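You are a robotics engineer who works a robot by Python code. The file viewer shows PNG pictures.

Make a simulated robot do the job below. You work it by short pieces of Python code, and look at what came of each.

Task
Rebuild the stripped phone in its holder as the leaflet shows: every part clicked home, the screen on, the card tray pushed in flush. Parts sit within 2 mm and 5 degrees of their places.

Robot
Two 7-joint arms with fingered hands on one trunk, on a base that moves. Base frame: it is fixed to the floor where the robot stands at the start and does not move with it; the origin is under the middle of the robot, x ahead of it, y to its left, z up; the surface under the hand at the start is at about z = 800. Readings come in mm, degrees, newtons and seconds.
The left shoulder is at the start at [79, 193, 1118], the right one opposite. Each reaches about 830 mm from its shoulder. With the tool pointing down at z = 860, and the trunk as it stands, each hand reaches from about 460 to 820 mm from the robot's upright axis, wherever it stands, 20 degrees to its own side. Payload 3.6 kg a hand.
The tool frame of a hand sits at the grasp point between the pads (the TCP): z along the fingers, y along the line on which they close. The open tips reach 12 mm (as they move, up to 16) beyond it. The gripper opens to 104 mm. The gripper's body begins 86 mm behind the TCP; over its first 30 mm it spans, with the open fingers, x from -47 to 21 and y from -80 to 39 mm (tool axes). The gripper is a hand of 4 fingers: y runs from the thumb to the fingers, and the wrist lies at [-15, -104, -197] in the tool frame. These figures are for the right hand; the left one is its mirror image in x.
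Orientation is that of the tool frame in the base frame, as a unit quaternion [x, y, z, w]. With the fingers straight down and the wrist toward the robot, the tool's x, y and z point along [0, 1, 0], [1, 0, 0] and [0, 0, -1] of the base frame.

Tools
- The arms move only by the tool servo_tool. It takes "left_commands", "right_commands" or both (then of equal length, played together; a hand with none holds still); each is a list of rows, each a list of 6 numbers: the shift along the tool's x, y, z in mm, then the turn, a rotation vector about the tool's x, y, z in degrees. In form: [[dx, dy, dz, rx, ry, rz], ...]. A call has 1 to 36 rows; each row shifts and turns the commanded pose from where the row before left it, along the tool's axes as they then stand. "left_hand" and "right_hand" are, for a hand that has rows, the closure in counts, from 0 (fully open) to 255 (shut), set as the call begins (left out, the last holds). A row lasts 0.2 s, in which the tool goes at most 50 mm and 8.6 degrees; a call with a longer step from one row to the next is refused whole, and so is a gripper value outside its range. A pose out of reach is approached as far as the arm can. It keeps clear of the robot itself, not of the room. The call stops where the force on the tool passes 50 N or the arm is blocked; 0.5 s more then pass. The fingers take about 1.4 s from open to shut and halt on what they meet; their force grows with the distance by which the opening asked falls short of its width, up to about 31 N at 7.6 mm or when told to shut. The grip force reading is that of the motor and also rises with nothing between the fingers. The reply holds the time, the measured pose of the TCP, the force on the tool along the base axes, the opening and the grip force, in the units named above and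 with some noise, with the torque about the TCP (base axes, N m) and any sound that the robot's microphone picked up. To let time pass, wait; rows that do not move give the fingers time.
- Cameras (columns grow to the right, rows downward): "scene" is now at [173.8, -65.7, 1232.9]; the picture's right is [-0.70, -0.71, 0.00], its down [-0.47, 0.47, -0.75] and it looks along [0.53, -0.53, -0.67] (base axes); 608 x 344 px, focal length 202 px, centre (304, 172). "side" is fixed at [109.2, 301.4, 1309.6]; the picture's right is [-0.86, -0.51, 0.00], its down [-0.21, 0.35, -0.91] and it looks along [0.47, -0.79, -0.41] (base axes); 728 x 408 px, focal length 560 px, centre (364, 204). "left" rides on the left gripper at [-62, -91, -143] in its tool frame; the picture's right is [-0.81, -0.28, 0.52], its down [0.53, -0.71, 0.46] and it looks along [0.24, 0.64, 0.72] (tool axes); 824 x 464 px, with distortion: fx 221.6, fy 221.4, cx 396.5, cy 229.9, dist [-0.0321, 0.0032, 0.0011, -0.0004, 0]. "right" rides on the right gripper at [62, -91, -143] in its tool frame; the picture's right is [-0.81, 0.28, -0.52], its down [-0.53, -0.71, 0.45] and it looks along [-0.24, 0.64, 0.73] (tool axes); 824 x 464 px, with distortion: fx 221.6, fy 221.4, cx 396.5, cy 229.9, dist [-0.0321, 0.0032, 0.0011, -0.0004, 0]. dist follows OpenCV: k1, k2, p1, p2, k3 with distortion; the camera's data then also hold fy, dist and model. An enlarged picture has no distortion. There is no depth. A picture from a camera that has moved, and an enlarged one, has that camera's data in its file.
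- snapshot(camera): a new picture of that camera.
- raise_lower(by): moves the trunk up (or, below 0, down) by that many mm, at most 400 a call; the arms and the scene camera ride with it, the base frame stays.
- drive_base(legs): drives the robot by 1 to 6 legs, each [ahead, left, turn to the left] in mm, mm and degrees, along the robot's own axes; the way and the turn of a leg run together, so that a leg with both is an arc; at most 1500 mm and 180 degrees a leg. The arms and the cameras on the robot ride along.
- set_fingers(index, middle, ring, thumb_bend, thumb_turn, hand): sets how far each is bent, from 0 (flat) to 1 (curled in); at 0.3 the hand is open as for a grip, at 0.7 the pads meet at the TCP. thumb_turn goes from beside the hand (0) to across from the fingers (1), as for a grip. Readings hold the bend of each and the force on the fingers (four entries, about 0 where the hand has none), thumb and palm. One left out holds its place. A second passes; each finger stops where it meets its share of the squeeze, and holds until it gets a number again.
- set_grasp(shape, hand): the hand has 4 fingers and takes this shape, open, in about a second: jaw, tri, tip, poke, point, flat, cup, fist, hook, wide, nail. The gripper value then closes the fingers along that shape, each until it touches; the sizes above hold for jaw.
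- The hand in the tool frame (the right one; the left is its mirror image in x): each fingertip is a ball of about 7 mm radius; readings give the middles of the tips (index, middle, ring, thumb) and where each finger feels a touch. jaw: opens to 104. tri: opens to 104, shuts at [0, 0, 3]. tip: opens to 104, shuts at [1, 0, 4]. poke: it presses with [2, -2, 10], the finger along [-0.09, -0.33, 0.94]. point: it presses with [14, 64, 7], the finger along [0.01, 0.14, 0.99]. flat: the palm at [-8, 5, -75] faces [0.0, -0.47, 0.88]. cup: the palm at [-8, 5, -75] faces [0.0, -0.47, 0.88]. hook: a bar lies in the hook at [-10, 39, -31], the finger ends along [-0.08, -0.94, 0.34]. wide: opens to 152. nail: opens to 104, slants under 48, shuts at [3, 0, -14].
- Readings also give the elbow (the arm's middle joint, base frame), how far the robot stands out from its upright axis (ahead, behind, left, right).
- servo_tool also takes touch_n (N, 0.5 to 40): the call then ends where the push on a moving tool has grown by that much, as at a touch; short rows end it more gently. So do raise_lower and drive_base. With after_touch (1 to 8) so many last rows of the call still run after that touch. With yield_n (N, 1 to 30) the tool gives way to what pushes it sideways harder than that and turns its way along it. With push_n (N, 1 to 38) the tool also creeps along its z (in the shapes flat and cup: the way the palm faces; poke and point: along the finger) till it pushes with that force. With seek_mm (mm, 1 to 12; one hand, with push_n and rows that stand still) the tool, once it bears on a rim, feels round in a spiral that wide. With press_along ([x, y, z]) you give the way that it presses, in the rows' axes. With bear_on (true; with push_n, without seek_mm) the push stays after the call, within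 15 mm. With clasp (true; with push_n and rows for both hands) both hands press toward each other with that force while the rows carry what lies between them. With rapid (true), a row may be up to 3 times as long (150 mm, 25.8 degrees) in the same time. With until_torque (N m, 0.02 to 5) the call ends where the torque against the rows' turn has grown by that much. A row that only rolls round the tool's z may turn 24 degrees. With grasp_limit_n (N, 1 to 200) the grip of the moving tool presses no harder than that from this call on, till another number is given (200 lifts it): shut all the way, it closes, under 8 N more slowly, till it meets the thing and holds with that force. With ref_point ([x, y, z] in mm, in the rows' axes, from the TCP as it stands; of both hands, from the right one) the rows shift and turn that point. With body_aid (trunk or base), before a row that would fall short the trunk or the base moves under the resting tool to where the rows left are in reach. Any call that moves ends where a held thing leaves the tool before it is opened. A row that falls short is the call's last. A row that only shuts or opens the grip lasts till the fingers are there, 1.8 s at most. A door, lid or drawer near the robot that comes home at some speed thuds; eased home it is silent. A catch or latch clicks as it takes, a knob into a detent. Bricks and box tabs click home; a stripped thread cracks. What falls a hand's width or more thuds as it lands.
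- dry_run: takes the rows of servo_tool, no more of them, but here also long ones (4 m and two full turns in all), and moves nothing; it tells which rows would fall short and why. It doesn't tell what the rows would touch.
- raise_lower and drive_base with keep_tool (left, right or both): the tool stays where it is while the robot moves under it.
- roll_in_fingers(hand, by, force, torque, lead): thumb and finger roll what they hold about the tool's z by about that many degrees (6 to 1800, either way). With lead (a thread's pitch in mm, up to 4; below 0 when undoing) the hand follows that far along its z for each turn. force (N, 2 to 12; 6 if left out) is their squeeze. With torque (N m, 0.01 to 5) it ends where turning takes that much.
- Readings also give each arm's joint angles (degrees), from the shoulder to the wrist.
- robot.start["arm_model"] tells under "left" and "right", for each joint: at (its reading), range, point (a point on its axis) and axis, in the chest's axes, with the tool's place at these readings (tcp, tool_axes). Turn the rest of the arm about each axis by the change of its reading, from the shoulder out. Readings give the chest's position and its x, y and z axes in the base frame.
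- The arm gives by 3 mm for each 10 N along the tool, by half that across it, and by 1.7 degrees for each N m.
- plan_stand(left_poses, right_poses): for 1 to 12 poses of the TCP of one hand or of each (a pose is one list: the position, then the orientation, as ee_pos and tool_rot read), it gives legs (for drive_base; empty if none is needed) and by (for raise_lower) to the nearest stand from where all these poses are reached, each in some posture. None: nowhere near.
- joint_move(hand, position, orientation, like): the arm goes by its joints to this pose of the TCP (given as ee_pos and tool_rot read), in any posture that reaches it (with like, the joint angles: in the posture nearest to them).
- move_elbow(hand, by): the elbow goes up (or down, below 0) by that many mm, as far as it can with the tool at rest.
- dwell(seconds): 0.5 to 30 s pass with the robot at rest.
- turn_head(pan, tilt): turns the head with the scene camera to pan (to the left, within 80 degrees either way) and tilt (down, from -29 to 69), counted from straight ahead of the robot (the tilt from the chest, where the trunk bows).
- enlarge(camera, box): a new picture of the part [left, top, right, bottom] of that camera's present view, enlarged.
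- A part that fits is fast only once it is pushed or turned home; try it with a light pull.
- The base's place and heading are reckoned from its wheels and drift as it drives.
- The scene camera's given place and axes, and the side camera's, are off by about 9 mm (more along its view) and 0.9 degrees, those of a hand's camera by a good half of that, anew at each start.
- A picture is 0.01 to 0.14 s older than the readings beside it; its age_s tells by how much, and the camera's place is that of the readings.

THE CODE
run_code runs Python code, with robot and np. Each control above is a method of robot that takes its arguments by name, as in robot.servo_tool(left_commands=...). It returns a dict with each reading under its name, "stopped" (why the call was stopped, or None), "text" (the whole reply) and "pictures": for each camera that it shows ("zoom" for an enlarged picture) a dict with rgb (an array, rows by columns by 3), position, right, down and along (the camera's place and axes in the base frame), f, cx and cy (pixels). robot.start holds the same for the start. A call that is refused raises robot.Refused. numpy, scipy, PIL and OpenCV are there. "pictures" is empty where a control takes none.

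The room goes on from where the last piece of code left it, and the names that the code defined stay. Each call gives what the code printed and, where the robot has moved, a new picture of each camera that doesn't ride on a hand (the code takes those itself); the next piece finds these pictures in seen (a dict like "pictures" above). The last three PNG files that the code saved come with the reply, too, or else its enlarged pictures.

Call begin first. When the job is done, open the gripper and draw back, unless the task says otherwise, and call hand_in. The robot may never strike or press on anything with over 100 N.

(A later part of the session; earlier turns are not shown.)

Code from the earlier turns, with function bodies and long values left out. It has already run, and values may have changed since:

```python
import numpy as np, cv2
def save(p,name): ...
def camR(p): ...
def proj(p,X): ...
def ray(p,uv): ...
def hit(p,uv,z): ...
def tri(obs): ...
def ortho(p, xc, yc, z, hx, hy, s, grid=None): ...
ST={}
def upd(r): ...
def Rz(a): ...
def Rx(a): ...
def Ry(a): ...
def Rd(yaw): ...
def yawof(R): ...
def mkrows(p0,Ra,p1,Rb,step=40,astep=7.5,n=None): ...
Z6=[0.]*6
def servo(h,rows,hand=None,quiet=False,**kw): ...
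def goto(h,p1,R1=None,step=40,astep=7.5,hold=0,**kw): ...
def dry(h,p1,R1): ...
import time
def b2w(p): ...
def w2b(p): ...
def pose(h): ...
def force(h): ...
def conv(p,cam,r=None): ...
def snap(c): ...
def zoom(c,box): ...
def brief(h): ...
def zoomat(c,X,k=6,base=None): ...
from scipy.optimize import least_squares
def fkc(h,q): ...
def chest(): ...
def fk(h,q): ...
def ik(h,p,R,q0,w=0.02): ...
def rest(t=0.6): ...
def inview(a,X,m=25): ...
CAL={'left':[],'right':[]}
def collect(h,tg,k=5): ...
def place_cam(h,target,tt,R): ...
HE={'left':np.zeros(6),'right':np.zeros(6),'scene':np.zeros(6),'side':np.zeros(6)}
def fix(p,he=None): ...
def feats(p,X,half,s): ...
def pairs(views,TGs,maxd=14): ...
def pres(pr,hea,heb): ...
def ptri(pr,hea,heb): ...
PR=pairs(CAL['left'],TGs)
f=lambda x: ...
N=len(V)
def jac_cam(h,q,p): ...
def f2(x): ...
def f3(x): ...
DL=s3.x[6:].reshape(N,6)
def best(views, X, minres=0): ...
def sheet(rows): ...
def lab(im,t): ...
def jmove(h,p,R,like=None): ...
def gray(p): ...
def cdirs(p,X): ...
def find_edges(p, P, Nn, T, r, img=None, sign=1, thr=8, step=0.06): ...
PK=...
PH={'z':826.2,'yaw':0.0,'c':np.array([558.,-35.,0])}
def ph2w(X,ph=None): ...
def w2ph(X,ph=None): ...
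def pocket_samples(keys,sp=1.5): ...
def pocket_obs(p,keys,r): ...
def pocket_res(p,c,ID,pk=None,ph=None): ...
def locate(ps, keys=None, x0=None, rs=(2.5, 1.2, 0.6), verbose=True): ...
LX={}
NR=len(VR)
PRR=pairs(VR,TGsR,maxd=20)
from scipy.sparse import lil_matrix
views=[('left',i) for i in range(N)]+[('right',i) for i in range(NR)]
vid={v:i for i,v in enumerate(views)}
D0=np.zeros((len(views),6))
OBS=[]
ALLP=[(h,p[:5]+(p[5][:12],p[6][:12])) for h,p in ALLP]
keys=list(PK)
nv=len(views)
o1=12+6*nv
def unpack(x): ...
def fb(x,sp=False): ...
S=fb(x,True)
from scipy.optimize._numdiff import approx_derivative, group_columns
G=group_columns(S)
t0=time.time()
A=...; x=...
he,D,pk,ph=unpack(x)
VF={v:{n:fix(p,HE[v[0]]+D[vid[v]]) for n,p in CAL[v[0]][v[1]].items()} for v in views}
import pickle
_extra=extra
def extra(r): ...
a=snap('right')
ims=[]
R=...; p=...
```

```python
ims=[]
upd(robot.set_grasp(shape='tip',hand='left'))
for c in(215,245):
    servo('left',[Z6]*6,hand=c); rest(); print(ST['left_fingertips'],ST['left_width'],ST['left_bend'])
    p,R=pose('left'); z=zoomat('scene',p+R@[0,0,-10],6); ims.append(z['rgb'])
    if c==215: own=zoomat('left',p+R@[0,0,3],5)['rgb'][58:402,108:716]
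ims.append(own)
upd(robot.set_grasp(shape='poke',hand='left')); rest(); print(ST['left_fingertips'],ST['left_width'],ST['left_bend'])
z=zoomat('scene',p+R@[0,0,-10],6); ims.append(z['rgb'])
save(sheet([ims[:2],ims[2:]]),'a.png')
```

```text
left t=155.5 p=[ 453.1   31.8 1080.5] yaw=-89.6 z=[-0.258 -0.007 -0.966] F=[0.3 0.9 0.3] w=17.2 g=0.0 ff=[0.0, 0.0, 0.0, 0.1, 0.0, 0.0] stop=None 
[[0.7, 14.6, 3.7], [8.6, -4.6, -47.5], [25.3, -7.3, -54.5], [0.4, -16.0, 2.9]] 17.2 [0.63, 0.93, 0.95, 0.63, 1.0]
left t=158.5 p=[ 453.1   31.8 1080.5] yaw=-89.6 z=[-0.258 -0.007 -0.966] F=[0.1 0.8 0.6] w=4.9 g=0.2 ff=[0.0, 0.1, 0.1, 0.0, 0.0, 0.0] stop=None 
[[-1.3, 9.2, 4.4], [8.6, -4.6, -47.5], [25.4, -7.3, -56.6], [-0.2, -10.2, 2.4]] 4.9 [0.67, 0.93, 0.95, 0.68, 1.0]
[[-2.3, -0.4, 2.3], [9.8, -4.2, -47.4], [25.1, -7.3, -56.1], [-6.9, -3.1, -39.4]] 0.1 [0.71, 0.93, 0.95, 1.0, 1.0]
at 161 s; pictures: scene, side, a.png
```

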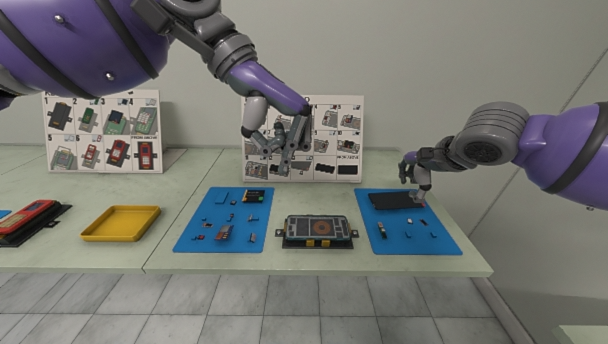

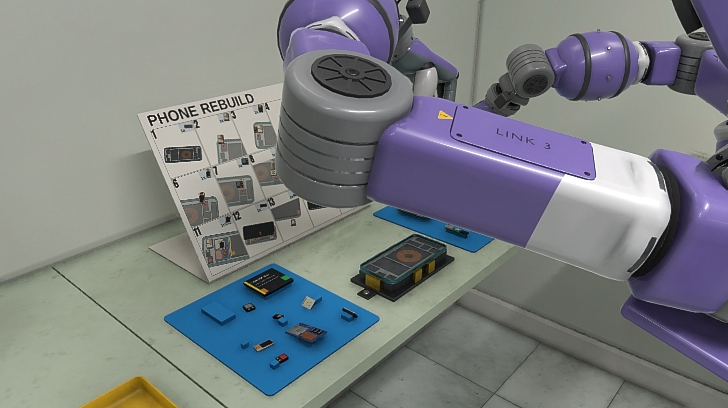

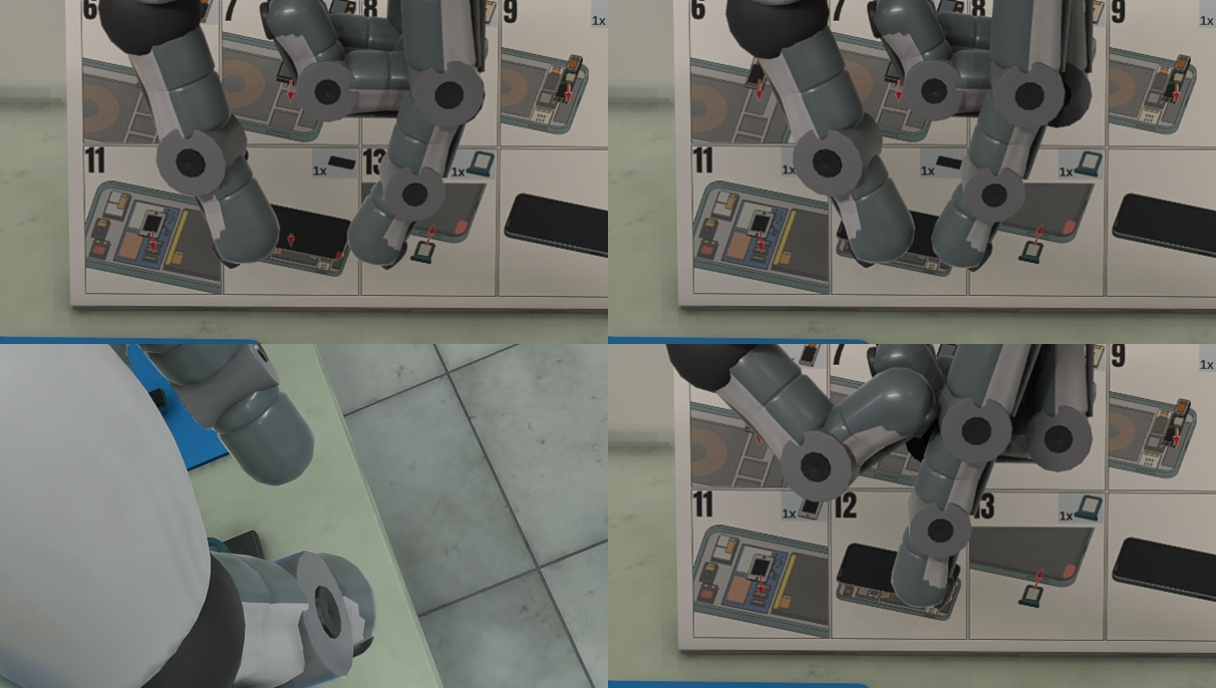

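```python
def bestp(v,X,m=4):
    b=None
    for n,p in VF[v].items():
        if n=='full': continue
        u,w=proj(p,X); H_,W_=p['rgb'].shape[:2]; c=(np.asarray(X)-p['position'])@camR(p).T
        mm=min(u,W_-u,w,H_-w)*c[2]/p['f']
        if c[2]>0 and mm>m and (b is None or p['f']>b['f']): b=p
    return b
def sweep(X,hx,hy,ps,zr=5):
    zs=np.arange(X[2]-zr,X[2]+zr,0.1); sc=[]
    for z in zs:
        I=[]
        for p in ps:
            g=ortho(p,X[0],X[1],z,hx,hy,8).astype(np.float32); g=g-g.mean((0,1)); I.append(g.ravel()/(np.linalg.norm(g)+1e-6))
        I=np.array(I); C=I@I.T; sc.append(np.median(C[np.triu_indices(len(I),1)]))
    return round(float(zs[np.argmax(sc)]),1),round(float(max(sc)),2)
def sw(X,hx,hy,vs,zr=5):
    ps=[p for p in(bestp(v,X) for v in vs) if p is not None]; return sweep(X,hx,hy,ps,zr),len(ps)
LM=[('left',i) for i in range(6)]; PHV=[('left',i) for i in(6,7,8,9,10,11,13)]+[('right',i) for i in range(4,10)]; RM=[('right',i) for i in range(4)]
print('coil',sw([558,-63,826],3,3,PHV))
print('p4 top',sw([540,263,806],3,4,LM)); print('p3 top',sw([612,203,806],3,2.5,LM)); print('p6',sw([581,265,806],3,4,LM));print('p7',sw([667,218,806],5,4,LM))
print('batt',sw([700,162,815],5,8,LM))
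print('matL corner',sw([500,98,803],6,6,LM+[('left',i) for i in(9,11,13)]))
X=[560,42,828]
ims=[bestp(('right',4),X),bestp(('right',10),[560,-100,828]),bestp(('left',12),[530,-90,828])]
save(np.vstack([p['rgb'] for p in ims]),'a.png')
rows=[]
for X,vs in(([575,262,806],LM),([667,218,806],LM),([590,-298,805],RM),([585,-332,805],RM)):
    rows.append([lab(ortho(best(VF[v],X),X[0],X[1],X[2],20,20,7,10),str(v)) for v in vs[:4]])
save(sheet(rows),'b.png')
```

```text
coil ((825.4, 0.99), 12)
p4 top ((807.3, 0.99), 6)
p3 top ((809.9, 0.99), 6)
p6 ((806.9, 0.99), 6)
p7 ((807.7, 0.99), 5)
batt ((816.2, 0.96), 6)
matL corner ((801.9, 0.88), 2)
Traceback (most recent call last):
  File "code31", line 30, in <module>
    rows.append([lab(ortho(best(VF[v],X),X[0],X[1],X[2],20,20,7,10),str(v)) for v in vs[:4]])
                     ~~~~~^^^^^^^^^^^^^^^^^^^^^^^^^^^^^^^^^^^^^^^^^
TypeError: 'NoneType' object is not subscriptable
at 161 s; pictures: a.png
```

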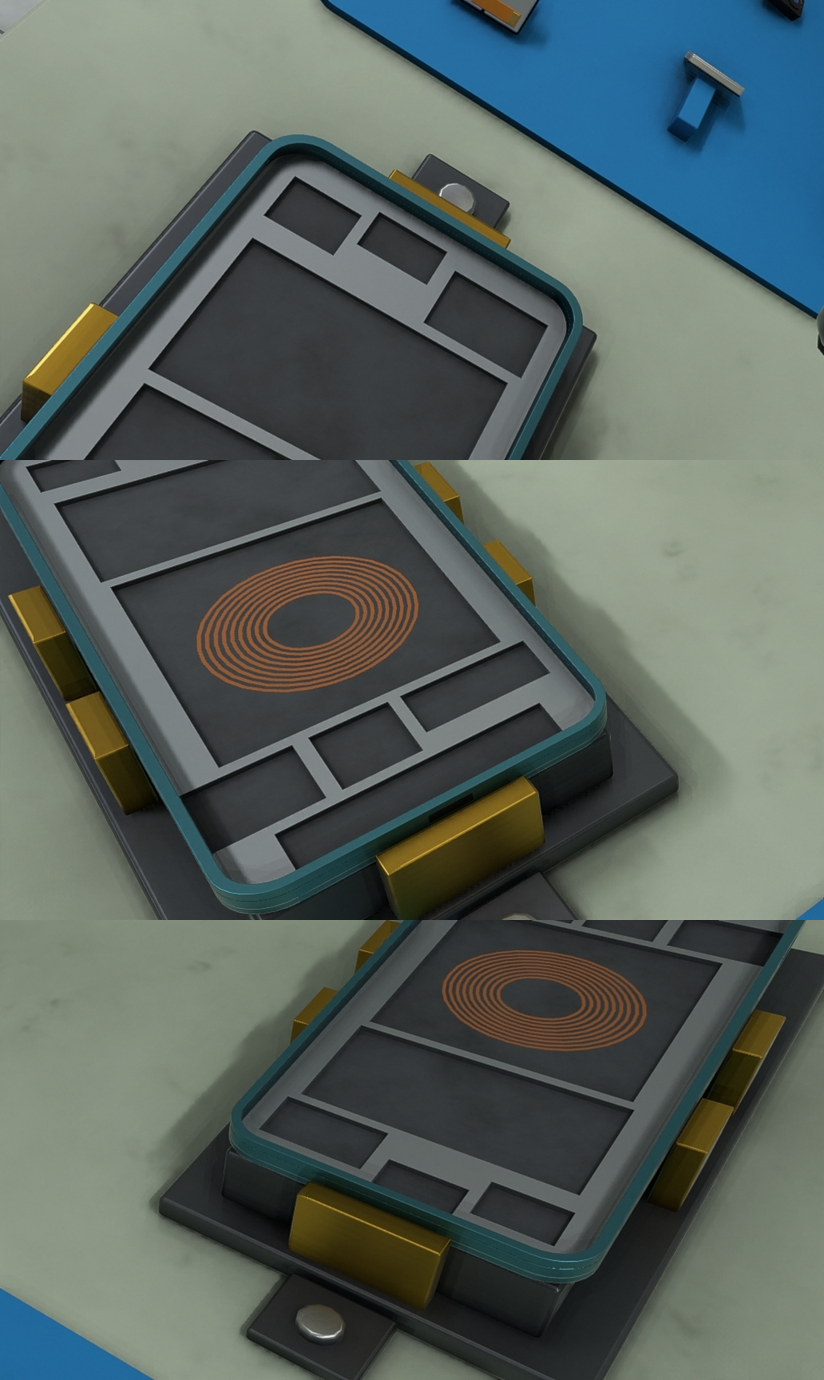

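```python
print('p3 lens',sw([618,204,808],2,2,LM),'p3 tab far',sw([613.5,203,808],1.5,2.5,LM),'tab near',sw([609,202.5,809],1.5,2.5,LM))
print('board',[ (u,sw([u,200,808],3,3,LM,7)) for u in(530,538,546,560,570)],sw([530,215,808],3,3,LM,7),sw([574,220,808],3,3,LM,7))
print('blocks',sw([594,212,810],2.5,2.5,LM),sw([533,282,810],2.5,2.5,LM))
# rim: fit inner / outer top edges
def linefit(ps,A,B,n,sign,r=1.0,ch=None,z0=None):
    A=np.array(A,float);B=np.array(B,float);n=np.array(n,float); t=(B-A)/np.linalg.norm(B-A); x=np.zeros(2)
    for rr in(r,0.6):
        rows=[];rhs=[]
        P=A+np.linspace(0,1,12)[:,None]*(B-A)+n*x[0]+np.array([0,0,x[1]])
        for p in ps:
            img=None if ch is None else p['rgb'].astype(np.float32)@np.array(ch,np.float32)
            off,ok,b=find_edges(p,P,np.tile(n,(12,1)),np.tile(t,(12,1)),rr,img=img,sign=sign,thr=5)
            if ok.sum()<6: continue
            d=P.mean(0)-p['position']; rows.append([1,-(d@n)/d[2]]); rhs.append(np.median(off[ok]))
        rows=np.array(rows);rhs=np.array(rhs)
        s=least_squares(lambda y:rows@y-rhs,np.zeros(2),loss='cauchy',f_scale=0.1); x+=s.x
    return A+n*x[0]+[0,0,x[1]],np.round(s.fun,2),np.round(rows[:,1],2)
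for X in([556,42,831.5],):
    ps=[p for p in(bestp(v,X) for v in PHV) if p is not None]
ims=[]
for z in(830.5,831.5,832.5):
    ims.append([lab(ortho(bestp(v,[590,36,830]),588,36,z,12,12,12,2),f'{v} {z}') for v in(('left',6),('left',9),('left',11),('right',4),('right',7))])
save(sheet(ims),'a.png')
rows=[]
for X,vs in(([581,262,807],LM),([667,218,807.5],LM),([590,-298,805],RM[:3]+[('right',0)]),([585,-332,805],RM[:3]+[('right',0)])):
    rows.append([lab(ortho(best(VF[v],X),X[0],X[1],X[2],20,20,7,10),str(v)) for v in vs[:4]])
save(sheet(rows),'b.png')
```

```text
p3 lens ((809.2, 0.98), 6) p3 tab far ((809.8, 0.99), 6) tab near ((811.4, 0.92), 6)
board [(530, ((814.9, 0.75), 5)), (538, ((814.9, 0.97), 6)), (546, ((813.4, 0.97), 6)), (560, ((810.1, 0.99), 6)), (570, ((808.6, 0.99), 6))] ((814.9, 0.57), 6) ((807.8, 0.97), 6)
blocks ((810.9, 0.93), 6) ((810.7, 0.87), 5)
at 161 s; pictures: a.png, b.png
```

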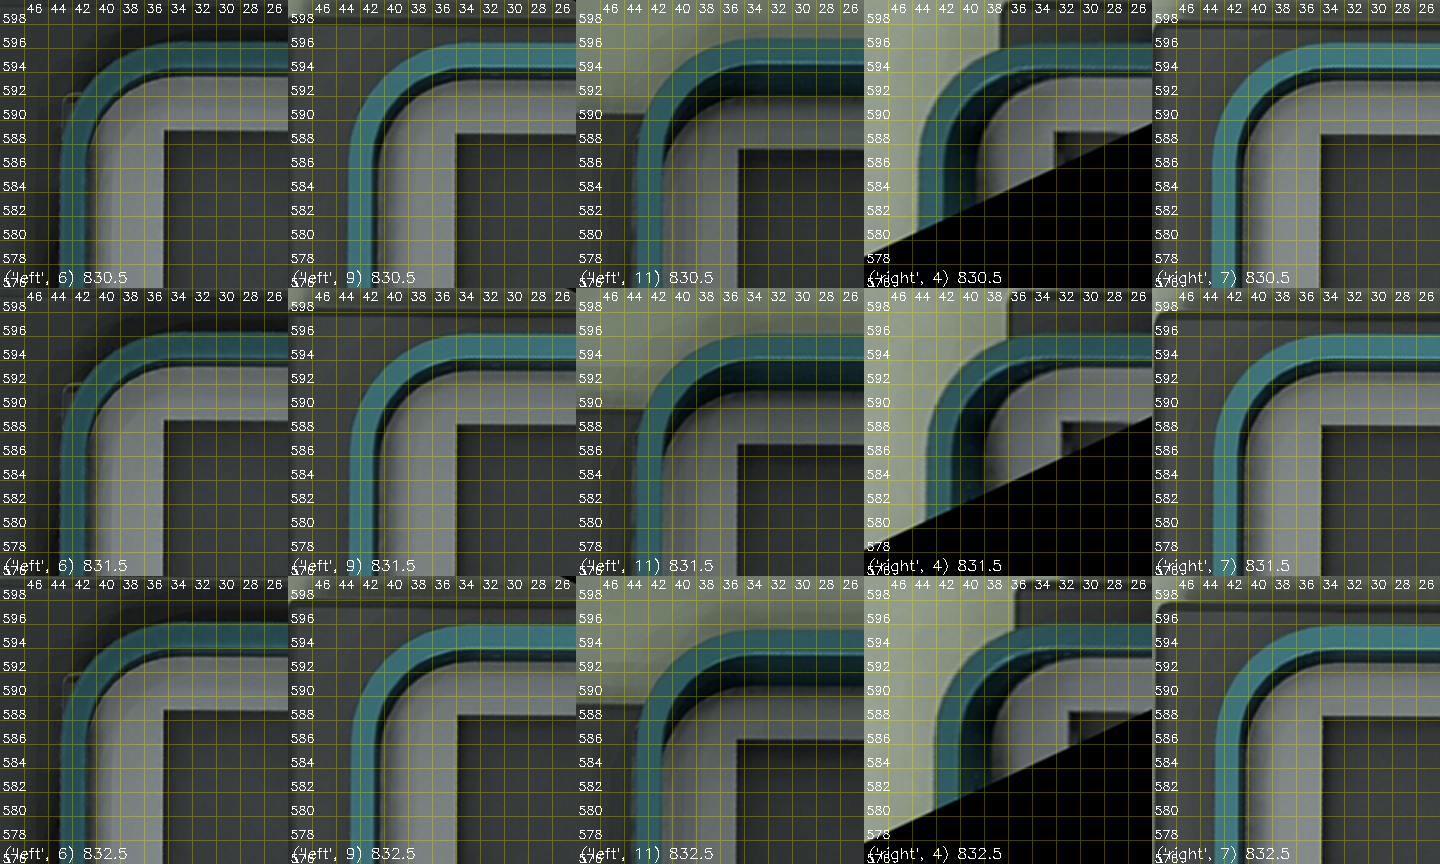

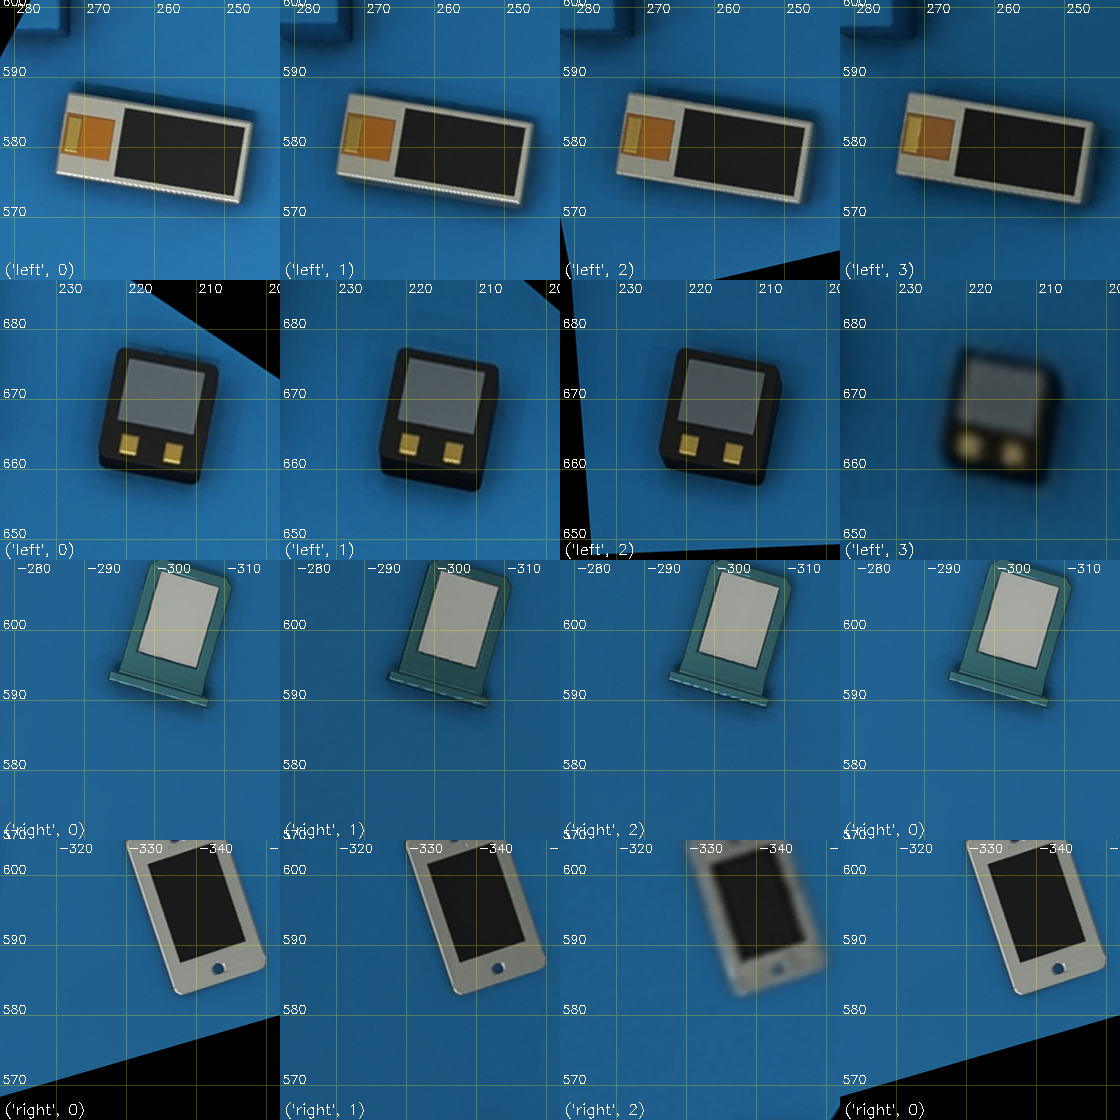

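```python
upd(robot.set_grasp(shape='tip',hand='left'))
goto('left',[575,20,880],Rd(-90),hand=200); rest(1)
def truepose(h,x,p):
    # true TCP pose from a per-view correction x of picture p
    a=fix(p,HE[h]); b=fix(p,HE[h]+x); dR=camR(b).T@camR(a)
    return b['position']+dR@(p['tp']-a['position']), dR@p['tR']
def loc(h,keys=None,pts=([560,10,827],[560,-70,827]),verbose=False,k=4):
    a=snap(h); ps=[zoomat(h,X,k,a) for X in pts]; x=locate(ps,keys,verbose=verbose); return truepose(h,x,ps[0]),x,ps
(t0,_),x,ps=loc('left',pts=([545,0,827],[545,-60,827]),verbose=True); p0=pose('left')[0]; save(snap('left'),'a.png')
for d in([0,0,0],[0.3,0,0],[0.3,0,0],[0.3,0,0],[-0.3,0,0],[-0.3,0,0],[0,0.3,0],[0,0.3,0],[0,-0.3,0],[0,-0.3,0],[0,0,-.3],[0,0,-.3],[0,0,0.3],[2,0,0],[-2,0,0]):
    R=pose('left')[1]; upd(robot.servo_tool(left_commands=[list(map(float,R.T@d))+[0,0,0]])); p1=pose('left')[0]; rest(0.6)
    (t,_),x,ps=loc('left',pts=([545,0,827],[545,-60,827]))
    print(d,'imm',np.round(p1-p0,2),'read',np.round(pose('left')[0]-p0,2),'true',np.round(t-t0,2))
```

```text
left t=164.0 p=[573.   19.3 879. ] yaw=-90.4 z=[-0.009  0.007 -1.   ] F=[0.5 0.8 0.6] w=28.9 g=0.0 ff=[0.0, 0.0, 0.0, 0.0, 0.1, 0.0] stop=None 
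locate left n 546 inl 545 med 0.012 dW [ 0.004 -0.328 -0.263] rot [ 0.019  0.017 -0.008]
[0, 0, 0] imm [0. 0. 0.] read [ 0.   0.  -0.1] true [ 0.    0.   -0.11]
[0.3, 0, 0] imm [ 0.   0.  -0.1] read [ 0.   0.  -0.1] true [-0.01 -0.02 -0.09]
[0.3, 0, 0] imm [3.04 0.06 0.6 ] read [2.94 0.04 0.5 ] true [2.17 1.13 0.48]
[0.3, 0, 0] imm [3.04 0.06 0.5 ] read [3.04 0.06 0.6 ] true [2.31 1.08 0.61]
[-0.3, 0, 0] imm [3.04 0.06 0.6 ] read [3.04 0.06 0.5 ] true [2.31 1.07 0.52]
[-0.3, 0, 0] imm [3.04 0.06 0.5 ] read [3.04 0.06 0.5 ] true [2.31 1.08 0.52]
[0, 0.3, 0] imm [0.84 0.97 0.4 ] read [0.82 1.07 0.5 ] true [0.34 2.2  0.39]
[0, 0.3, 0] imm [0.82 1.07 0.5 ] read [0.82 1.07 0.4 ] true [0.34 2.19 0.35]
[0, -0.3, 0] imm [0.82 1.07 0.4 ] read [0.82 1.07 0.4 ] true [0.33 2.28 0.36]
[0, -0.3, 0] imm [0.82 1.07 0.4 ] read [0.82 1.07 0.4 ] true [0.32 2.28 0.35]
[0, 0, -0.3] imm [ 2.45 -0.05  0.1 ] read [ 2.37 -0.17  0.  ] true [2.29 0.61 1.05]
[0, 0, -0.3] imm [ 2.37 -0.17  0.  ] read [ 2.47 -0.15  0.1 ] true [2.4  0.54 1.18]
[0, 0, 0.3] imm [2.64 1.1  0.7 ] read [2.55 1.08 0.6 ] true [3.58 0.38 1.17]
[2, 0, 0] imm [3.04 0.06 0.2 ] read [ 2.98 -0.16  0.1 ] true [ 3.07  0.35 -0.04]
[-2, 0, 0] imm [-0.08  1.   -0.2 ] read [-0.    1.12 -0.2 ] true [-0.18  2.15  0.7 ]
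at 180 s; pictures: scene, side, a.png
```

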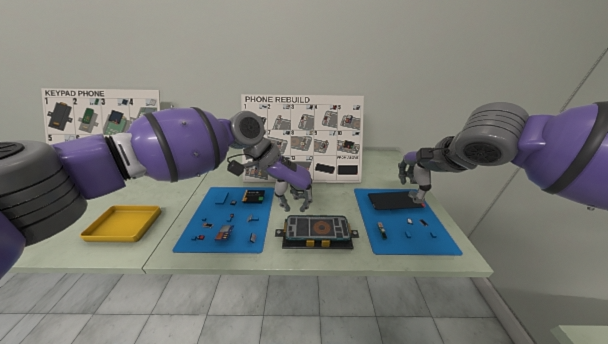

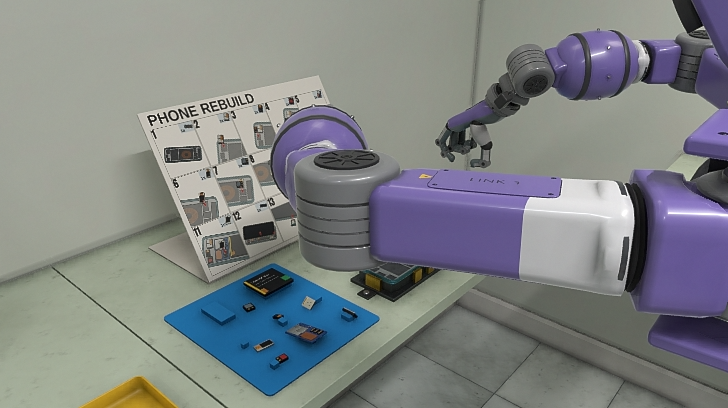

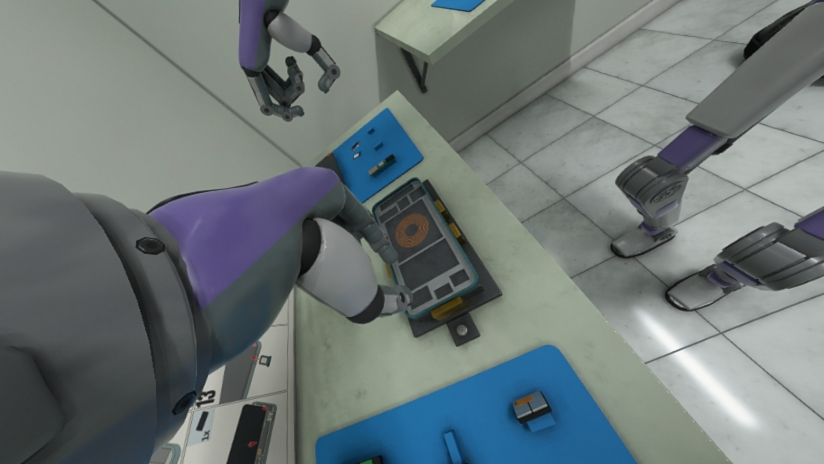

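```python
def step(h,d,n=1,rv=(0,0,0),hold=0,quiet=True,**kw):
    R=pose(h)[1]; row=list(map(float,R.T@np.array(d,float)/n))+list(map(float,R.T@np.array(rv,float)/n))
    return servo(h,[row]*n+[Z6]*hold,quiet=quiet,**kw)
def log(tag):
    rest(0.6); (t,Rt),x,ps=loc('left',pts=([545,0,827],[545,-60,827]))
    print(tag,'read',np.round(pose('left')[0]-p0,2),'true',np.round(t-t0,2),'yaw %.2f'%yawof(Rt),np.round(Rt[:2,2]*57.3,2),ST['left_joint angles'],ST['chest position'])
for i in range(5):
    step('left',[0,0,10],2); log('up  ')
    step('left',[0,0,-10],4); log('down')
for i in range(3):
    servo('left',[Z6]*3,quiet=True); log('zero')
for i in range(6):
    step('left',[0,0,-1],2); log('-1  ')
save(np.zeros((8,8,3)),'n.png')
```

```text
up   read [ 2.53  1.18 10.3 ] true [ 1.74  1.67 10.33] yaw -90.54 [-0.29  0.22] [119.5, 27.7, -91.7, 73.9, 117.2, -61.9, -52.1] [-0.6, -349.7, 1126.6]
down read [0.07 0.72 0.9 ] true [-0.25  1.35  0.93] yaw -90.64 [-0.28  0.28] [118.5, 27.7, -91.8, 74.0, 116.6, -61.2, -52.4] [-0.6, -349.7, 1126.6]
up   read [ 1.68 -0.81 11.2 ] true [ 1.23 -0.28 11.06] yaw -90.60 [-0.3   0.31] [119.3, 27.7, -91.2, 74.2, 116.7, -62.1, -51.7] [-0.6, -349.7, 1126.6]
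down read [ 1.86  1.46 -0.3 ] true [ 1.63  1.91 -0.94] yaw -90.55 [-0.23  0.22] [118.1, 27.7, -91.2, 73.9, 116.2, -61.5, -52.3] [-0.6, -349.7, 1126.6]
up   read [ 2.09 -0.32 11.4 ] true [ 2.3  -0.11 11.08] yaw -90.55 [-0.24  0.25] [119.0, 27.8, -90.7, 74.1, 116.3, -62.4, -51.7] [-0.6, -349.7, 1126.6]
down read [2.24 0.01 1.1 ] true [ 2.11 -0.29  2.67] yaw -90.59 [-0.23  0.17] [117.9, 27.7, -90.7, 73.9, 115.8, -61.7, -52.2] [-0.6, -349.7, 1126.6]
up   read [ 2.07 -0.74 10.4 ] true [ 1.11  0.65 11.07] yaw -90.51 [-0.24  0.22] [118.6, 27.8, -90.2, 74.1, 115.9, -62.6, -51.5] [-0.6, -349.7, 1126.6]
down read [ 1.88  1.37 -0.3 ] true [ 2.18  2.56 -1.14] yaw -90.48 [-0.28  0.19] [117.6, 27.8, -90.2, 73.9, 115.4, -62.0, -52.1] [-0.6, -349.7, 1126.6]
up   read [0.02 1.53 9.7 ] true [-0.2   2.46  9.47] yaw -90.48 [-0.22  0.21] [118.5, 27.9, -91.0, 74.2, 116.3, -62.0, -51.9] [0.2, -348.6, 1129.6]
down read [1.58 1.92 0.1 ] true [ 1.29  2.3  -1.37] yaw -90.48 [-0.33  0.21] [117.6, 27.8, -91.0, 73.8, 115.9, -61.5, -52.5] [0.2, -348.6, 1129.6]
zero read [1.58 1.92 0.2 ] true [ 1.32  2.31 -1.34] yaw -90.48 [-0.33  0.22] [117.6, 27.8, -91.0, 73.8, 115.9, -61.5, -52.5] [0.2, -348.6, 1129.6]
zero read [1.58 1.92 0.2 ] true [ 1.32  2.3  -1.35] yaw -90.48 [-0.33  0.21] [117.6, 27.8, -91.0, 73.8, 115.9, -61.5, -52.5] [0.2, -348.6, 1129.6]
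zero read [1.58 1.92 0.2 ] true [ 1.32  2.31 -1.34] yaw -90.48 [-0.33  0.22] [117.6, 27.8, -91.0, 73.8, 115.9, -61.5, -52.5] [0.2, -348.6, 1129.6]
-1   read [1.26 1.96 0.5 ] true [2.66 2.45 1.11] yaw -90.57 [-0.31  0.3 ] [117.5, 27.8, -91.0, 73.8, 115.8, -61.4, -52.5] [0.2, -348.6, 1129.6]
-1   read [ 1.74  1.03 -1.4 ] true [ 2.31  1.25 -0.8 ] yaw -90.44 [-0.25  0.23] [117.2, 27.6, -91.0, 73.7, 115.7, -61.2, -52.6] [0.2, -348.6, 1129.6]
-1   read [ 1.74  1.03 -1.3 ] true [ 2.32  1.24 -0.74] yaw -90.44 [-0.25  0.23] [117.3, 27.6, -91.0, 73.7, 115.7, -61.2, -52.6] [0.2, -348.6, 1129.6]
-1   read [ 0.63 -0.09 -3.8 ] true [ 1.2   2.29 -4.05] yaw -90.51 [-0.28  0.26] [117.1, 27.6, -91.0, 73.7, 115.6, -61.2, -52.6] [0.2, -348.6, 1129.6]
-1   read [ 1.39  0.16 -5.7 ] true [ 1.66  1.12 -4.87] yaw -90.54 [-0.31  0.26] [116.9, 27.5, -91.0, 73.6, 115.6, -61.1, -52.7] [0.2, -348.6, 1129.6]
-1   read [ 0.98 -0.33 -5.4 ] true [ 0.79  0.25 -4.99] yaw -90.61 [-0.22  0.27] [116.8, 27.5, -91.0, 73.6, 115.5, -61.0, -52.8] [0.2, -348.6, 1129.6]
at 206 s; pictures: scene, side, n.png
```

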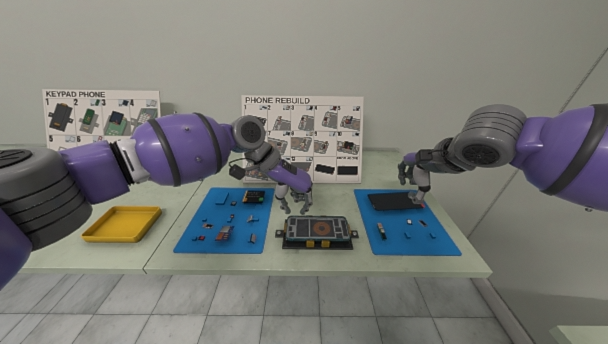

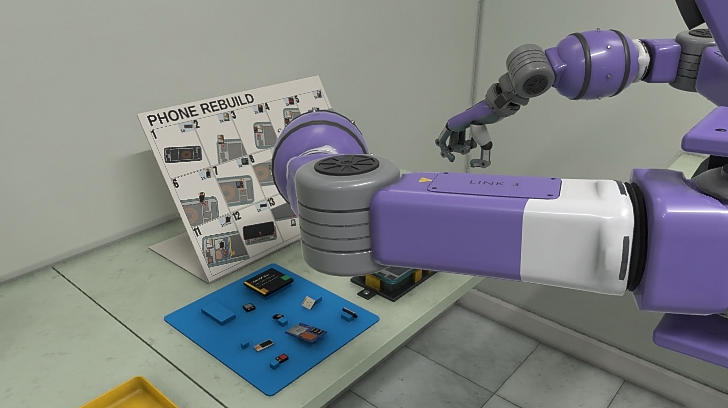

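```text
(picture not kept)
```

```python
def meas():
    rest(0.5); a=snap('left'); ps=[zoomat('left',[545,-10,827],3,a)]; x=locate(ps,verbose=False); return truepose('left',x,ps[0])[0],pose('left')[0]
step('left',[0,0,6],2)
tp,rp=meas()
def trial(tag,d,n,**kw):
    global tp,rp
    step('left',d,n,**kw); t,r=meas(); print(tag,d,'dtrue',np.round(t-tp,2),'dread',np.round(r-rp,2),'t-r',np.round(t-r,2),'abs',np.round(t-t0,2)); tp,rp=t,r
tt=time.time()
for i in range(10): trial('1row',[0,0.5,0],1)
for i in range(8): trial('5row',[0,-0.5,0],5)
for i in range(6): trial('touch',[0,0.5,0],1,touch_n=5)
for i in range(6): trial('tiny',[0.1,0,0],1)
print(time.time()-tt)
save(np.zeros((8,8,3)),'n.png')
```

```text
1row [0, 0.5, 0] dtrue [-1.17  1.61 -2.59] dread [-0.14  2.41 -0.6 ] t-r [ 0.25  0.28 -0.46] abs [1.56 1.86 0.3 ]
1row [0, 0.5, 0] dtrue [0.09 0.09 0.14] dread [0.1  0.02 0.1 ] t-r [ 0.24  0.35 -0.41] abs [1.65 1.94 0.44]
1row [0, 0.5, 0] dtrue [-0.01 -0.02 -0.12] dread [ 0.   0.  -0.1] t-r [ 0.23  0.34 -0.43] abs [1.64 1.93 0.32]
1row [0, 0.5, 0] dtrue [ 0.44  0.4  -0.34] dread [-0.42  1.14  0.1 ] t-r [ 1.08 -0.41 -0.87] abs [ 2.08  2.32 -0.02]
1row [0, 0.5, 0] dtrue [0.02 0.   0.15] dread [0.  0.  0.1] t-r [ 1.1  -0.41 -0.82] abs [2.1  2.33 0.13]
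1row [0, 0.5, 0] dtrue [-0.12  1.04  0.04] dread [0.75 0.34 0.4 ] t-r [ 0.23  0.3  -1.18] abs [1.98 3.37 0.17]
1row [0, 0.5, 0] dtrue [0.18 1.38 1.32] dread [-0.62  1.72  0.1 ] t-r [ 1.04 -0.04  0.03] abs [2.16 4.75 1.48]
1row [0, 0.5, 0] dtrue [ 0.01 -0.05  0.03] dread [0. 0. 0.] t-r [ 1.05 -0.09  0.06] abs [2.17 4.7  1.52]
1row [0, 0.5, 0] dtrue [ 0.01 -0.11 -0.  ] dread [ 0.02 -0.1   0.  ] t-r [ 1.04 -0.1   0.06] abs [2.18 4.6  1.51]
1row [0, 0.5, 0] dtrue [-0.62  0.5   0.57] dread [0.3  0.56 0.1 ] t-r [ 0.12 -0.16  0.53] abs [1.56 5.1  2.08]
5row [0, -0.5, 0] dtrue [ 0.01 -0.07  0.05] dread [ 0.02 -0.1   0.  ] t-r [ 0.11 -0.13  0.59] abs [1.57 5.03 2.14]
5row [0, -0.5, 0] dtrue [-0.47 -2.32 -0.57] dread [-0.46 -1.92 -0.9 ] t-r [ 0.1  -0.53  0.91] abs [1.1  2.71 1.56]
5row [0, -0.5, 0] dtrue [ 0.01 -0.02 -0.05] dread [0. 0. 0.] t-r [ 0.11 -0.55  0.86] abs [1.11 2.69 1.51]
5row [0, -0.5, 0] dtrue [ 1.97  1.08 -1.96] dread [ 1.22  0.02 -1.1 ] t-r [0.86 0.51 0.  ] abs [ 3.08  3.77 -0.45]
5row [0, -0.5, 0] dtrue [-0.53 -0.99  0.35] dread [ 0.26 -0.87  0.3 ] t-r [0.07 0.38 0.05] abs [ 2.55  2.78 -0.09]
5row [0, -0.5, 0] dtrue [-1.28  0.76  1.6 ] dread [-1.05  0.72  2.2 ] t-r [-0.16  0.43 -0.54] abs [1.27 3.54 1.51]
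5row [0, -0.5, 0] dtrue [ 0.66 -0.88  0.62] dread [-0.28 -0.66 -0.1 ] t-r [0.78 0.2  0.17] abs [1.93 2.66 2.13]
5row [0, -0.5, 0] dtrue [ 1.97 -0.15 -0.88] dread [ 1.82  0.03 -0.5 ] t-r [ 0.93  0.02 -0.2 ] abs [3.9  2.51 1.25]
touch [0, 0.5, 0] dtrue [-1.44  0.34  0.63] dread [-1.23  0.08  0.8 ] t-r [ 0.72  0.29 -0.37] abs [2.46 2.85 1.88]
touch [0, 0.5, 0] dtrue [ 0.69  0.66 -0.19] dread [ 0.25  0.86 -1.1 ] t-r [1.16 0.09 0.54] abs [3.15 3.51 1.69]
touch [0, 0.5, 0] dtrue [ 0.05 -0.12 -0.07] dread [ 0.02 -0.1   0.  ] t-r [1.19 0.07 0.47] abs [3.2  3.39 1.62]
touch [0, 0.5, 0] dtrue [-0.01 -0.01 -0.02] dread [0. 0. 0.] t-r [1.18 0.06 0.44] abs [3.18 3.38 1.59]
touch [0, 0.5, 0] dtrue [-0.03  1.38  0.75] dread [0.16 1.35 0.3 ] t-r [1.   0.09 0.89] abs [3.16 4.77 2.34]
touch [0, 0.5, 0] dtrue [0.01 0.09 0.07] dread [0. 0. 0.] t-r [1.   0.18 0.96] abs [3.16 4.85 2.41]
tiny [0.1, 0, 0] dtrue [-0.   -0.02 -0.03] dread [0. 0. 0.] t-r [1.   0.16 0.94] abs [3.16 4.83 2.39]
tiny [0.1, 0, 0] dtrue [-0.36 -0.64  1.4 ] dread [-0.38 -0.68  1.4 ] t-r [1.02 0.19 0.94] abs [2.79 4.19 3.79]
tiny [0.1, 0, 0] dtrue [-0.02 -0.    0.02] dread [0. 0. 0.] t-r [0.99 0.19 0.96] abs [2.77 4.19 3.81]
tiny [0.1, 0, 0] dtrue [0.03 0.03 0.05] dread [0. 0. 0.] t-r [1.02 0.22 1.01] abs [2.8  4.22 3.86]
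tiny [0.1, 0, 0] dtrue [-0.02 -0.01 -0.04] dread [0. 0. 0.] t-r [1.01 0.21 0.97] abs [2.78 4.21 3.82]
tiny [0.1, 0, 0] dtrue [-0.93  1.47 -2.84] dread [-0.57  1.42 -1.5 ] t-r [ 0.65  0.26 -0.38] abs [1.86 5.67 0.98]
81.06391215324402
at 241 s; pictures: scene, side, n.png
```

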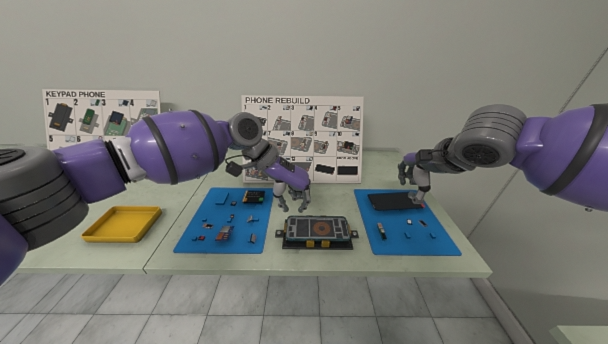

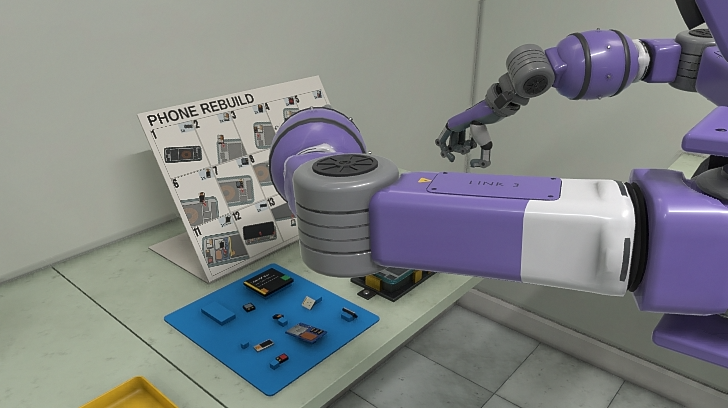

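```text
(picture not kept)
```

```python
step('left',[0,0,15],2); tp,rp=meas()
def tr(tag,fn):
    global tp,rp
    r=upd(fn()); t,rr=meas(); print(tag,'dtrue',np.round(t-tp,2),'dread',np.round(rr-rp,2),'t-r',np.round(t-rr,2),ST['chest position'],ST['robot x, y, heading'],r['stopped'],extra(r)); tp,rp=t,rr
for by in(-1,-1,1,3,-3,-0.5,0.5,1):
    try: tr(f'trunk {by}',lambda:robot.raise_lower(by=by))
    except Exception as e: print(by,e)
for i in range(4):
    tr('push',lambda:robot.servo_tool(left_commands=[Z6],push_n=1))
    if tp[2]<870: break
save(np.zeros((8,8,3)),'n.png')
```

```text
trunk -1 dtrue [-0.79 -1.13 -1.55] dread [-0.05 -0.82 -2.  ] t-r [ 0.35 -0.14  0.77] [0.2, -348.9, 1124.9] [-63.8, -337.1, -10.5] None 
trunk -1 dtrue [ 0.02  0.67 -1.2 ] dread [-0.1  -0.02 -0.1 ] t-r [ 0.47  0.55 -0.34] [-0.6, -348.3, 1124.5] [-63.8, -337.1, -10.5] None 
trunk 1 dtrue [-1.92 -0.26  0.68] dread [-0.41  0.03  0.3 ] t-r [-1.04  0.27  0.05] [-1.0, -349.0, 1124.6] [-63.8, -337.1, -10.5] None 
trunk 3 dtrue [ 2.26 -0.21  1.96] dread [ 1.07 -0.31  2.8 ] t-r [ 0.15  0.37 -0.79] [-1.0, -350.2, 1129.2] [-63.8, -337.1, -10.5] None 
trunk -3 dtrue [-1.46  1.98 -1.21] dread [-0.67  1.4  -2.7 ] t-r [-0.64  0.94  0.7 ] [-0.8, -350.0, 1124.7] [-63.8, -337.1, -10.5] None 
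trunk -0.5 dtrue [-0.11 -0.03 -0.12] dread [-0.1  -0.02 -0.1 ] t-r [-0.65  0.93  0.68] [1.0, -349.3, 1125.2] [-63.8, -337.1, -10.5] None 
trunk 0.5 dtrue [0.   0.02 0.02] dread [0. 0. 0.] t-r [-0.65  0.95  0.7 ] [1.0, -349.2, 1125.6] [-63.8, -337.1, -10.5] None 
trunk 1 dtrue [ 0.87 -1.11 -1.05] dread [ 0.23 -0.67 -0.4 ] t-r [-0.    0.51  0.05] [0.9, -349.3, 1125.6] [-63.8, -337.1, -10.5] None 
push dtrue [ 0.02 -0.11  0.06] dread [ 0.02 -0.1   0.  ] t-r [-0.    0.5   0.11] [1.0, -349.3, 1125.6] [-63.8, -337.1, -10.5] None 
push dtrue [0.28 1.13 0.99] dread [0.09 1.14 2.  ] t-r [ 0.18  0.49 -0.9 ] [1.0, -349.3, 1125.6] [-63.8, -337.1, -10.5] None 
push dtrue [0.02 0.   0.15] dread [0.  0.  0.1] t-r [ 0.2   0.5  -0.85] [0.9, -349.3, 1125.6] [-63.8, -337.1, -10.5] None 
push dtrue [-0.02 -0.02  0.02] dread [0. 0. 0.] t-r [ 0.17  0.48 -0.83] [1.0, -349.3, 1125.6] [-63.8, -337.1, -10.5] None
at 256 s; pictures: scene, side, n.png
```

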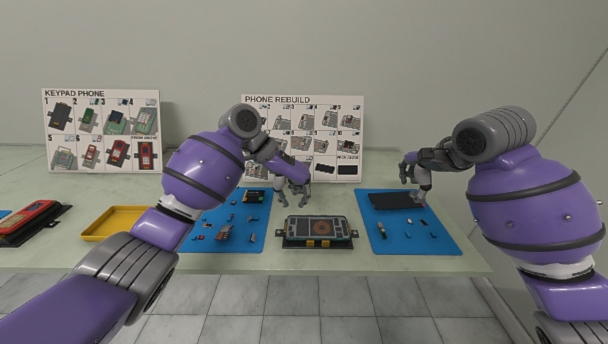

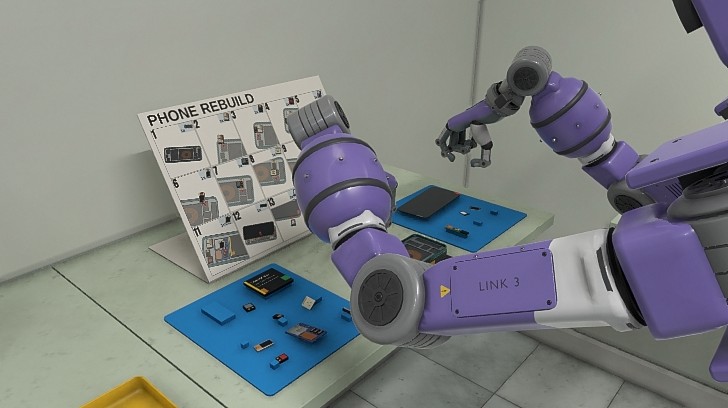

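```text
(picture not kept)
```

```python
print(b2w(ST['left_elbow']),b2w(ST['right_elbow']),ST['left_joint angles'],ST['right_joint angles'])
r=upd(robot.move_elbow(hand='left',by=130)); print(b2w(ST['left_elbow']),ST['left_joint angles'],extra(r))
r=upd(robot.move_elbow(hand='right',by=130)); print(b2w(ST['right_elbow']),ST['right_joint angles'],extra(r))
goto('left',[537,128,890],Rd(-45),quiet=True)
goto('left',[537,128,860],Rd(0),hand=165); rest()
print(ST['left_fingertips'],ST['left_width'])
a=snap('left'); z=zoomat('left',[537,128,809],5,a); save(z,'a.png')
X=[537,127,809]
print('end far',sw([547.5,126,810],1.5,3,LM,6),'groove',sw([537,127,812],2,3,LM,6),'tab',sw([534,123.5,808],2,2,LM,6))
```

```text
[350.978 240.894 969.3  ] [ 281.38  -352.119  929.6  ] [88.7, 11.3, -30.1, 74.1, 68.5, -98.9, -50.2] [72.9, 32.4, -13.6, 107.6, 33.3, -101.3, 20.9]
[ 367.151  313.864 1093.2  ] [116.0, 28.0, -85.6, 74.0, 112.5, -65.3, -50.6] 
[ 255.129 -444.245 1060.3  ] [100.2, 58.4, -60.8, 107.5, 56.2, -76.6, 45.2] 
left t=262.7 p=[536.4 126.2 862.1] yaw=-0.1 z=[ 0.002 -0.004 -1.   ] F=[ 0.4  0.1 -0.4] w=37.1 g=0.1 ff=[0.0, 0.0, 0.1, 0.0, 0.0, 0.0] stop=None 
[[-0.9, 26.0, 3.7], [9.1, -4.5, -46.9], [24.5, -7.3, -54.9], [-0.1, -25.9, 2.9]] 37.1
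end far ((811.9, 0.69), 6) groove ((813.9, 0.55), 6) tab ((809.1, 0.86), 6)
at 263 s; pictures: scene, side, a.png
```

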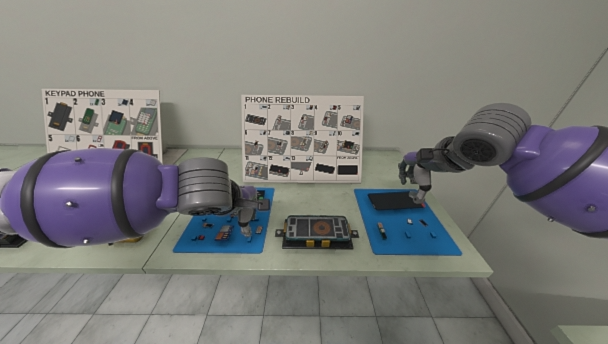

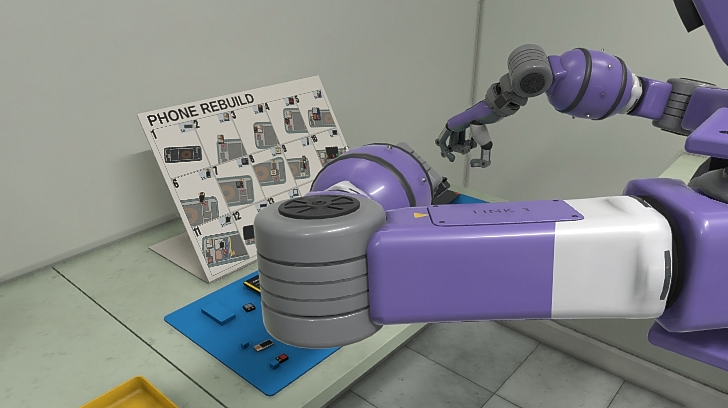

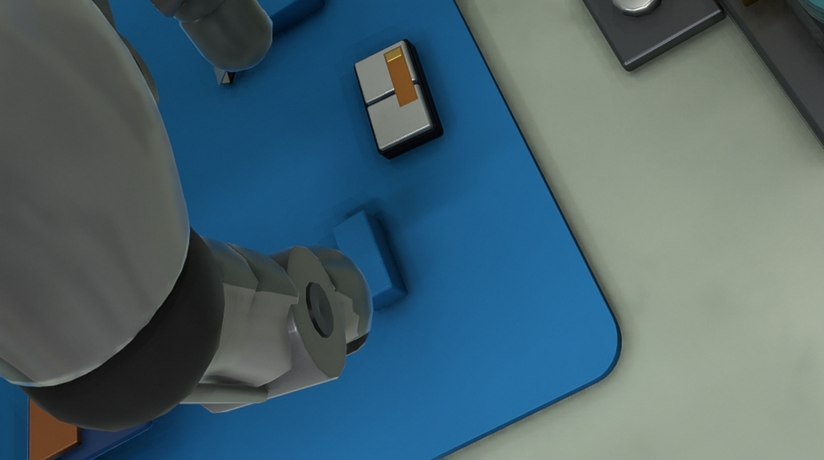

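```python
goto('left',[640,260,925],Rd(0),quiet=True); rest()
a=fix(snap('left'))
z1=fix(zoomat('left',[590,200,805],2,a))
save(np.hstack([ortho(z1,610,205,806,120,110,3,20),ortho(VF['left',0]['full'],610,205,806,120,110,3,20)]),'a.png')
```

```text
at 265 s; pictures: scene, side, a.png
```

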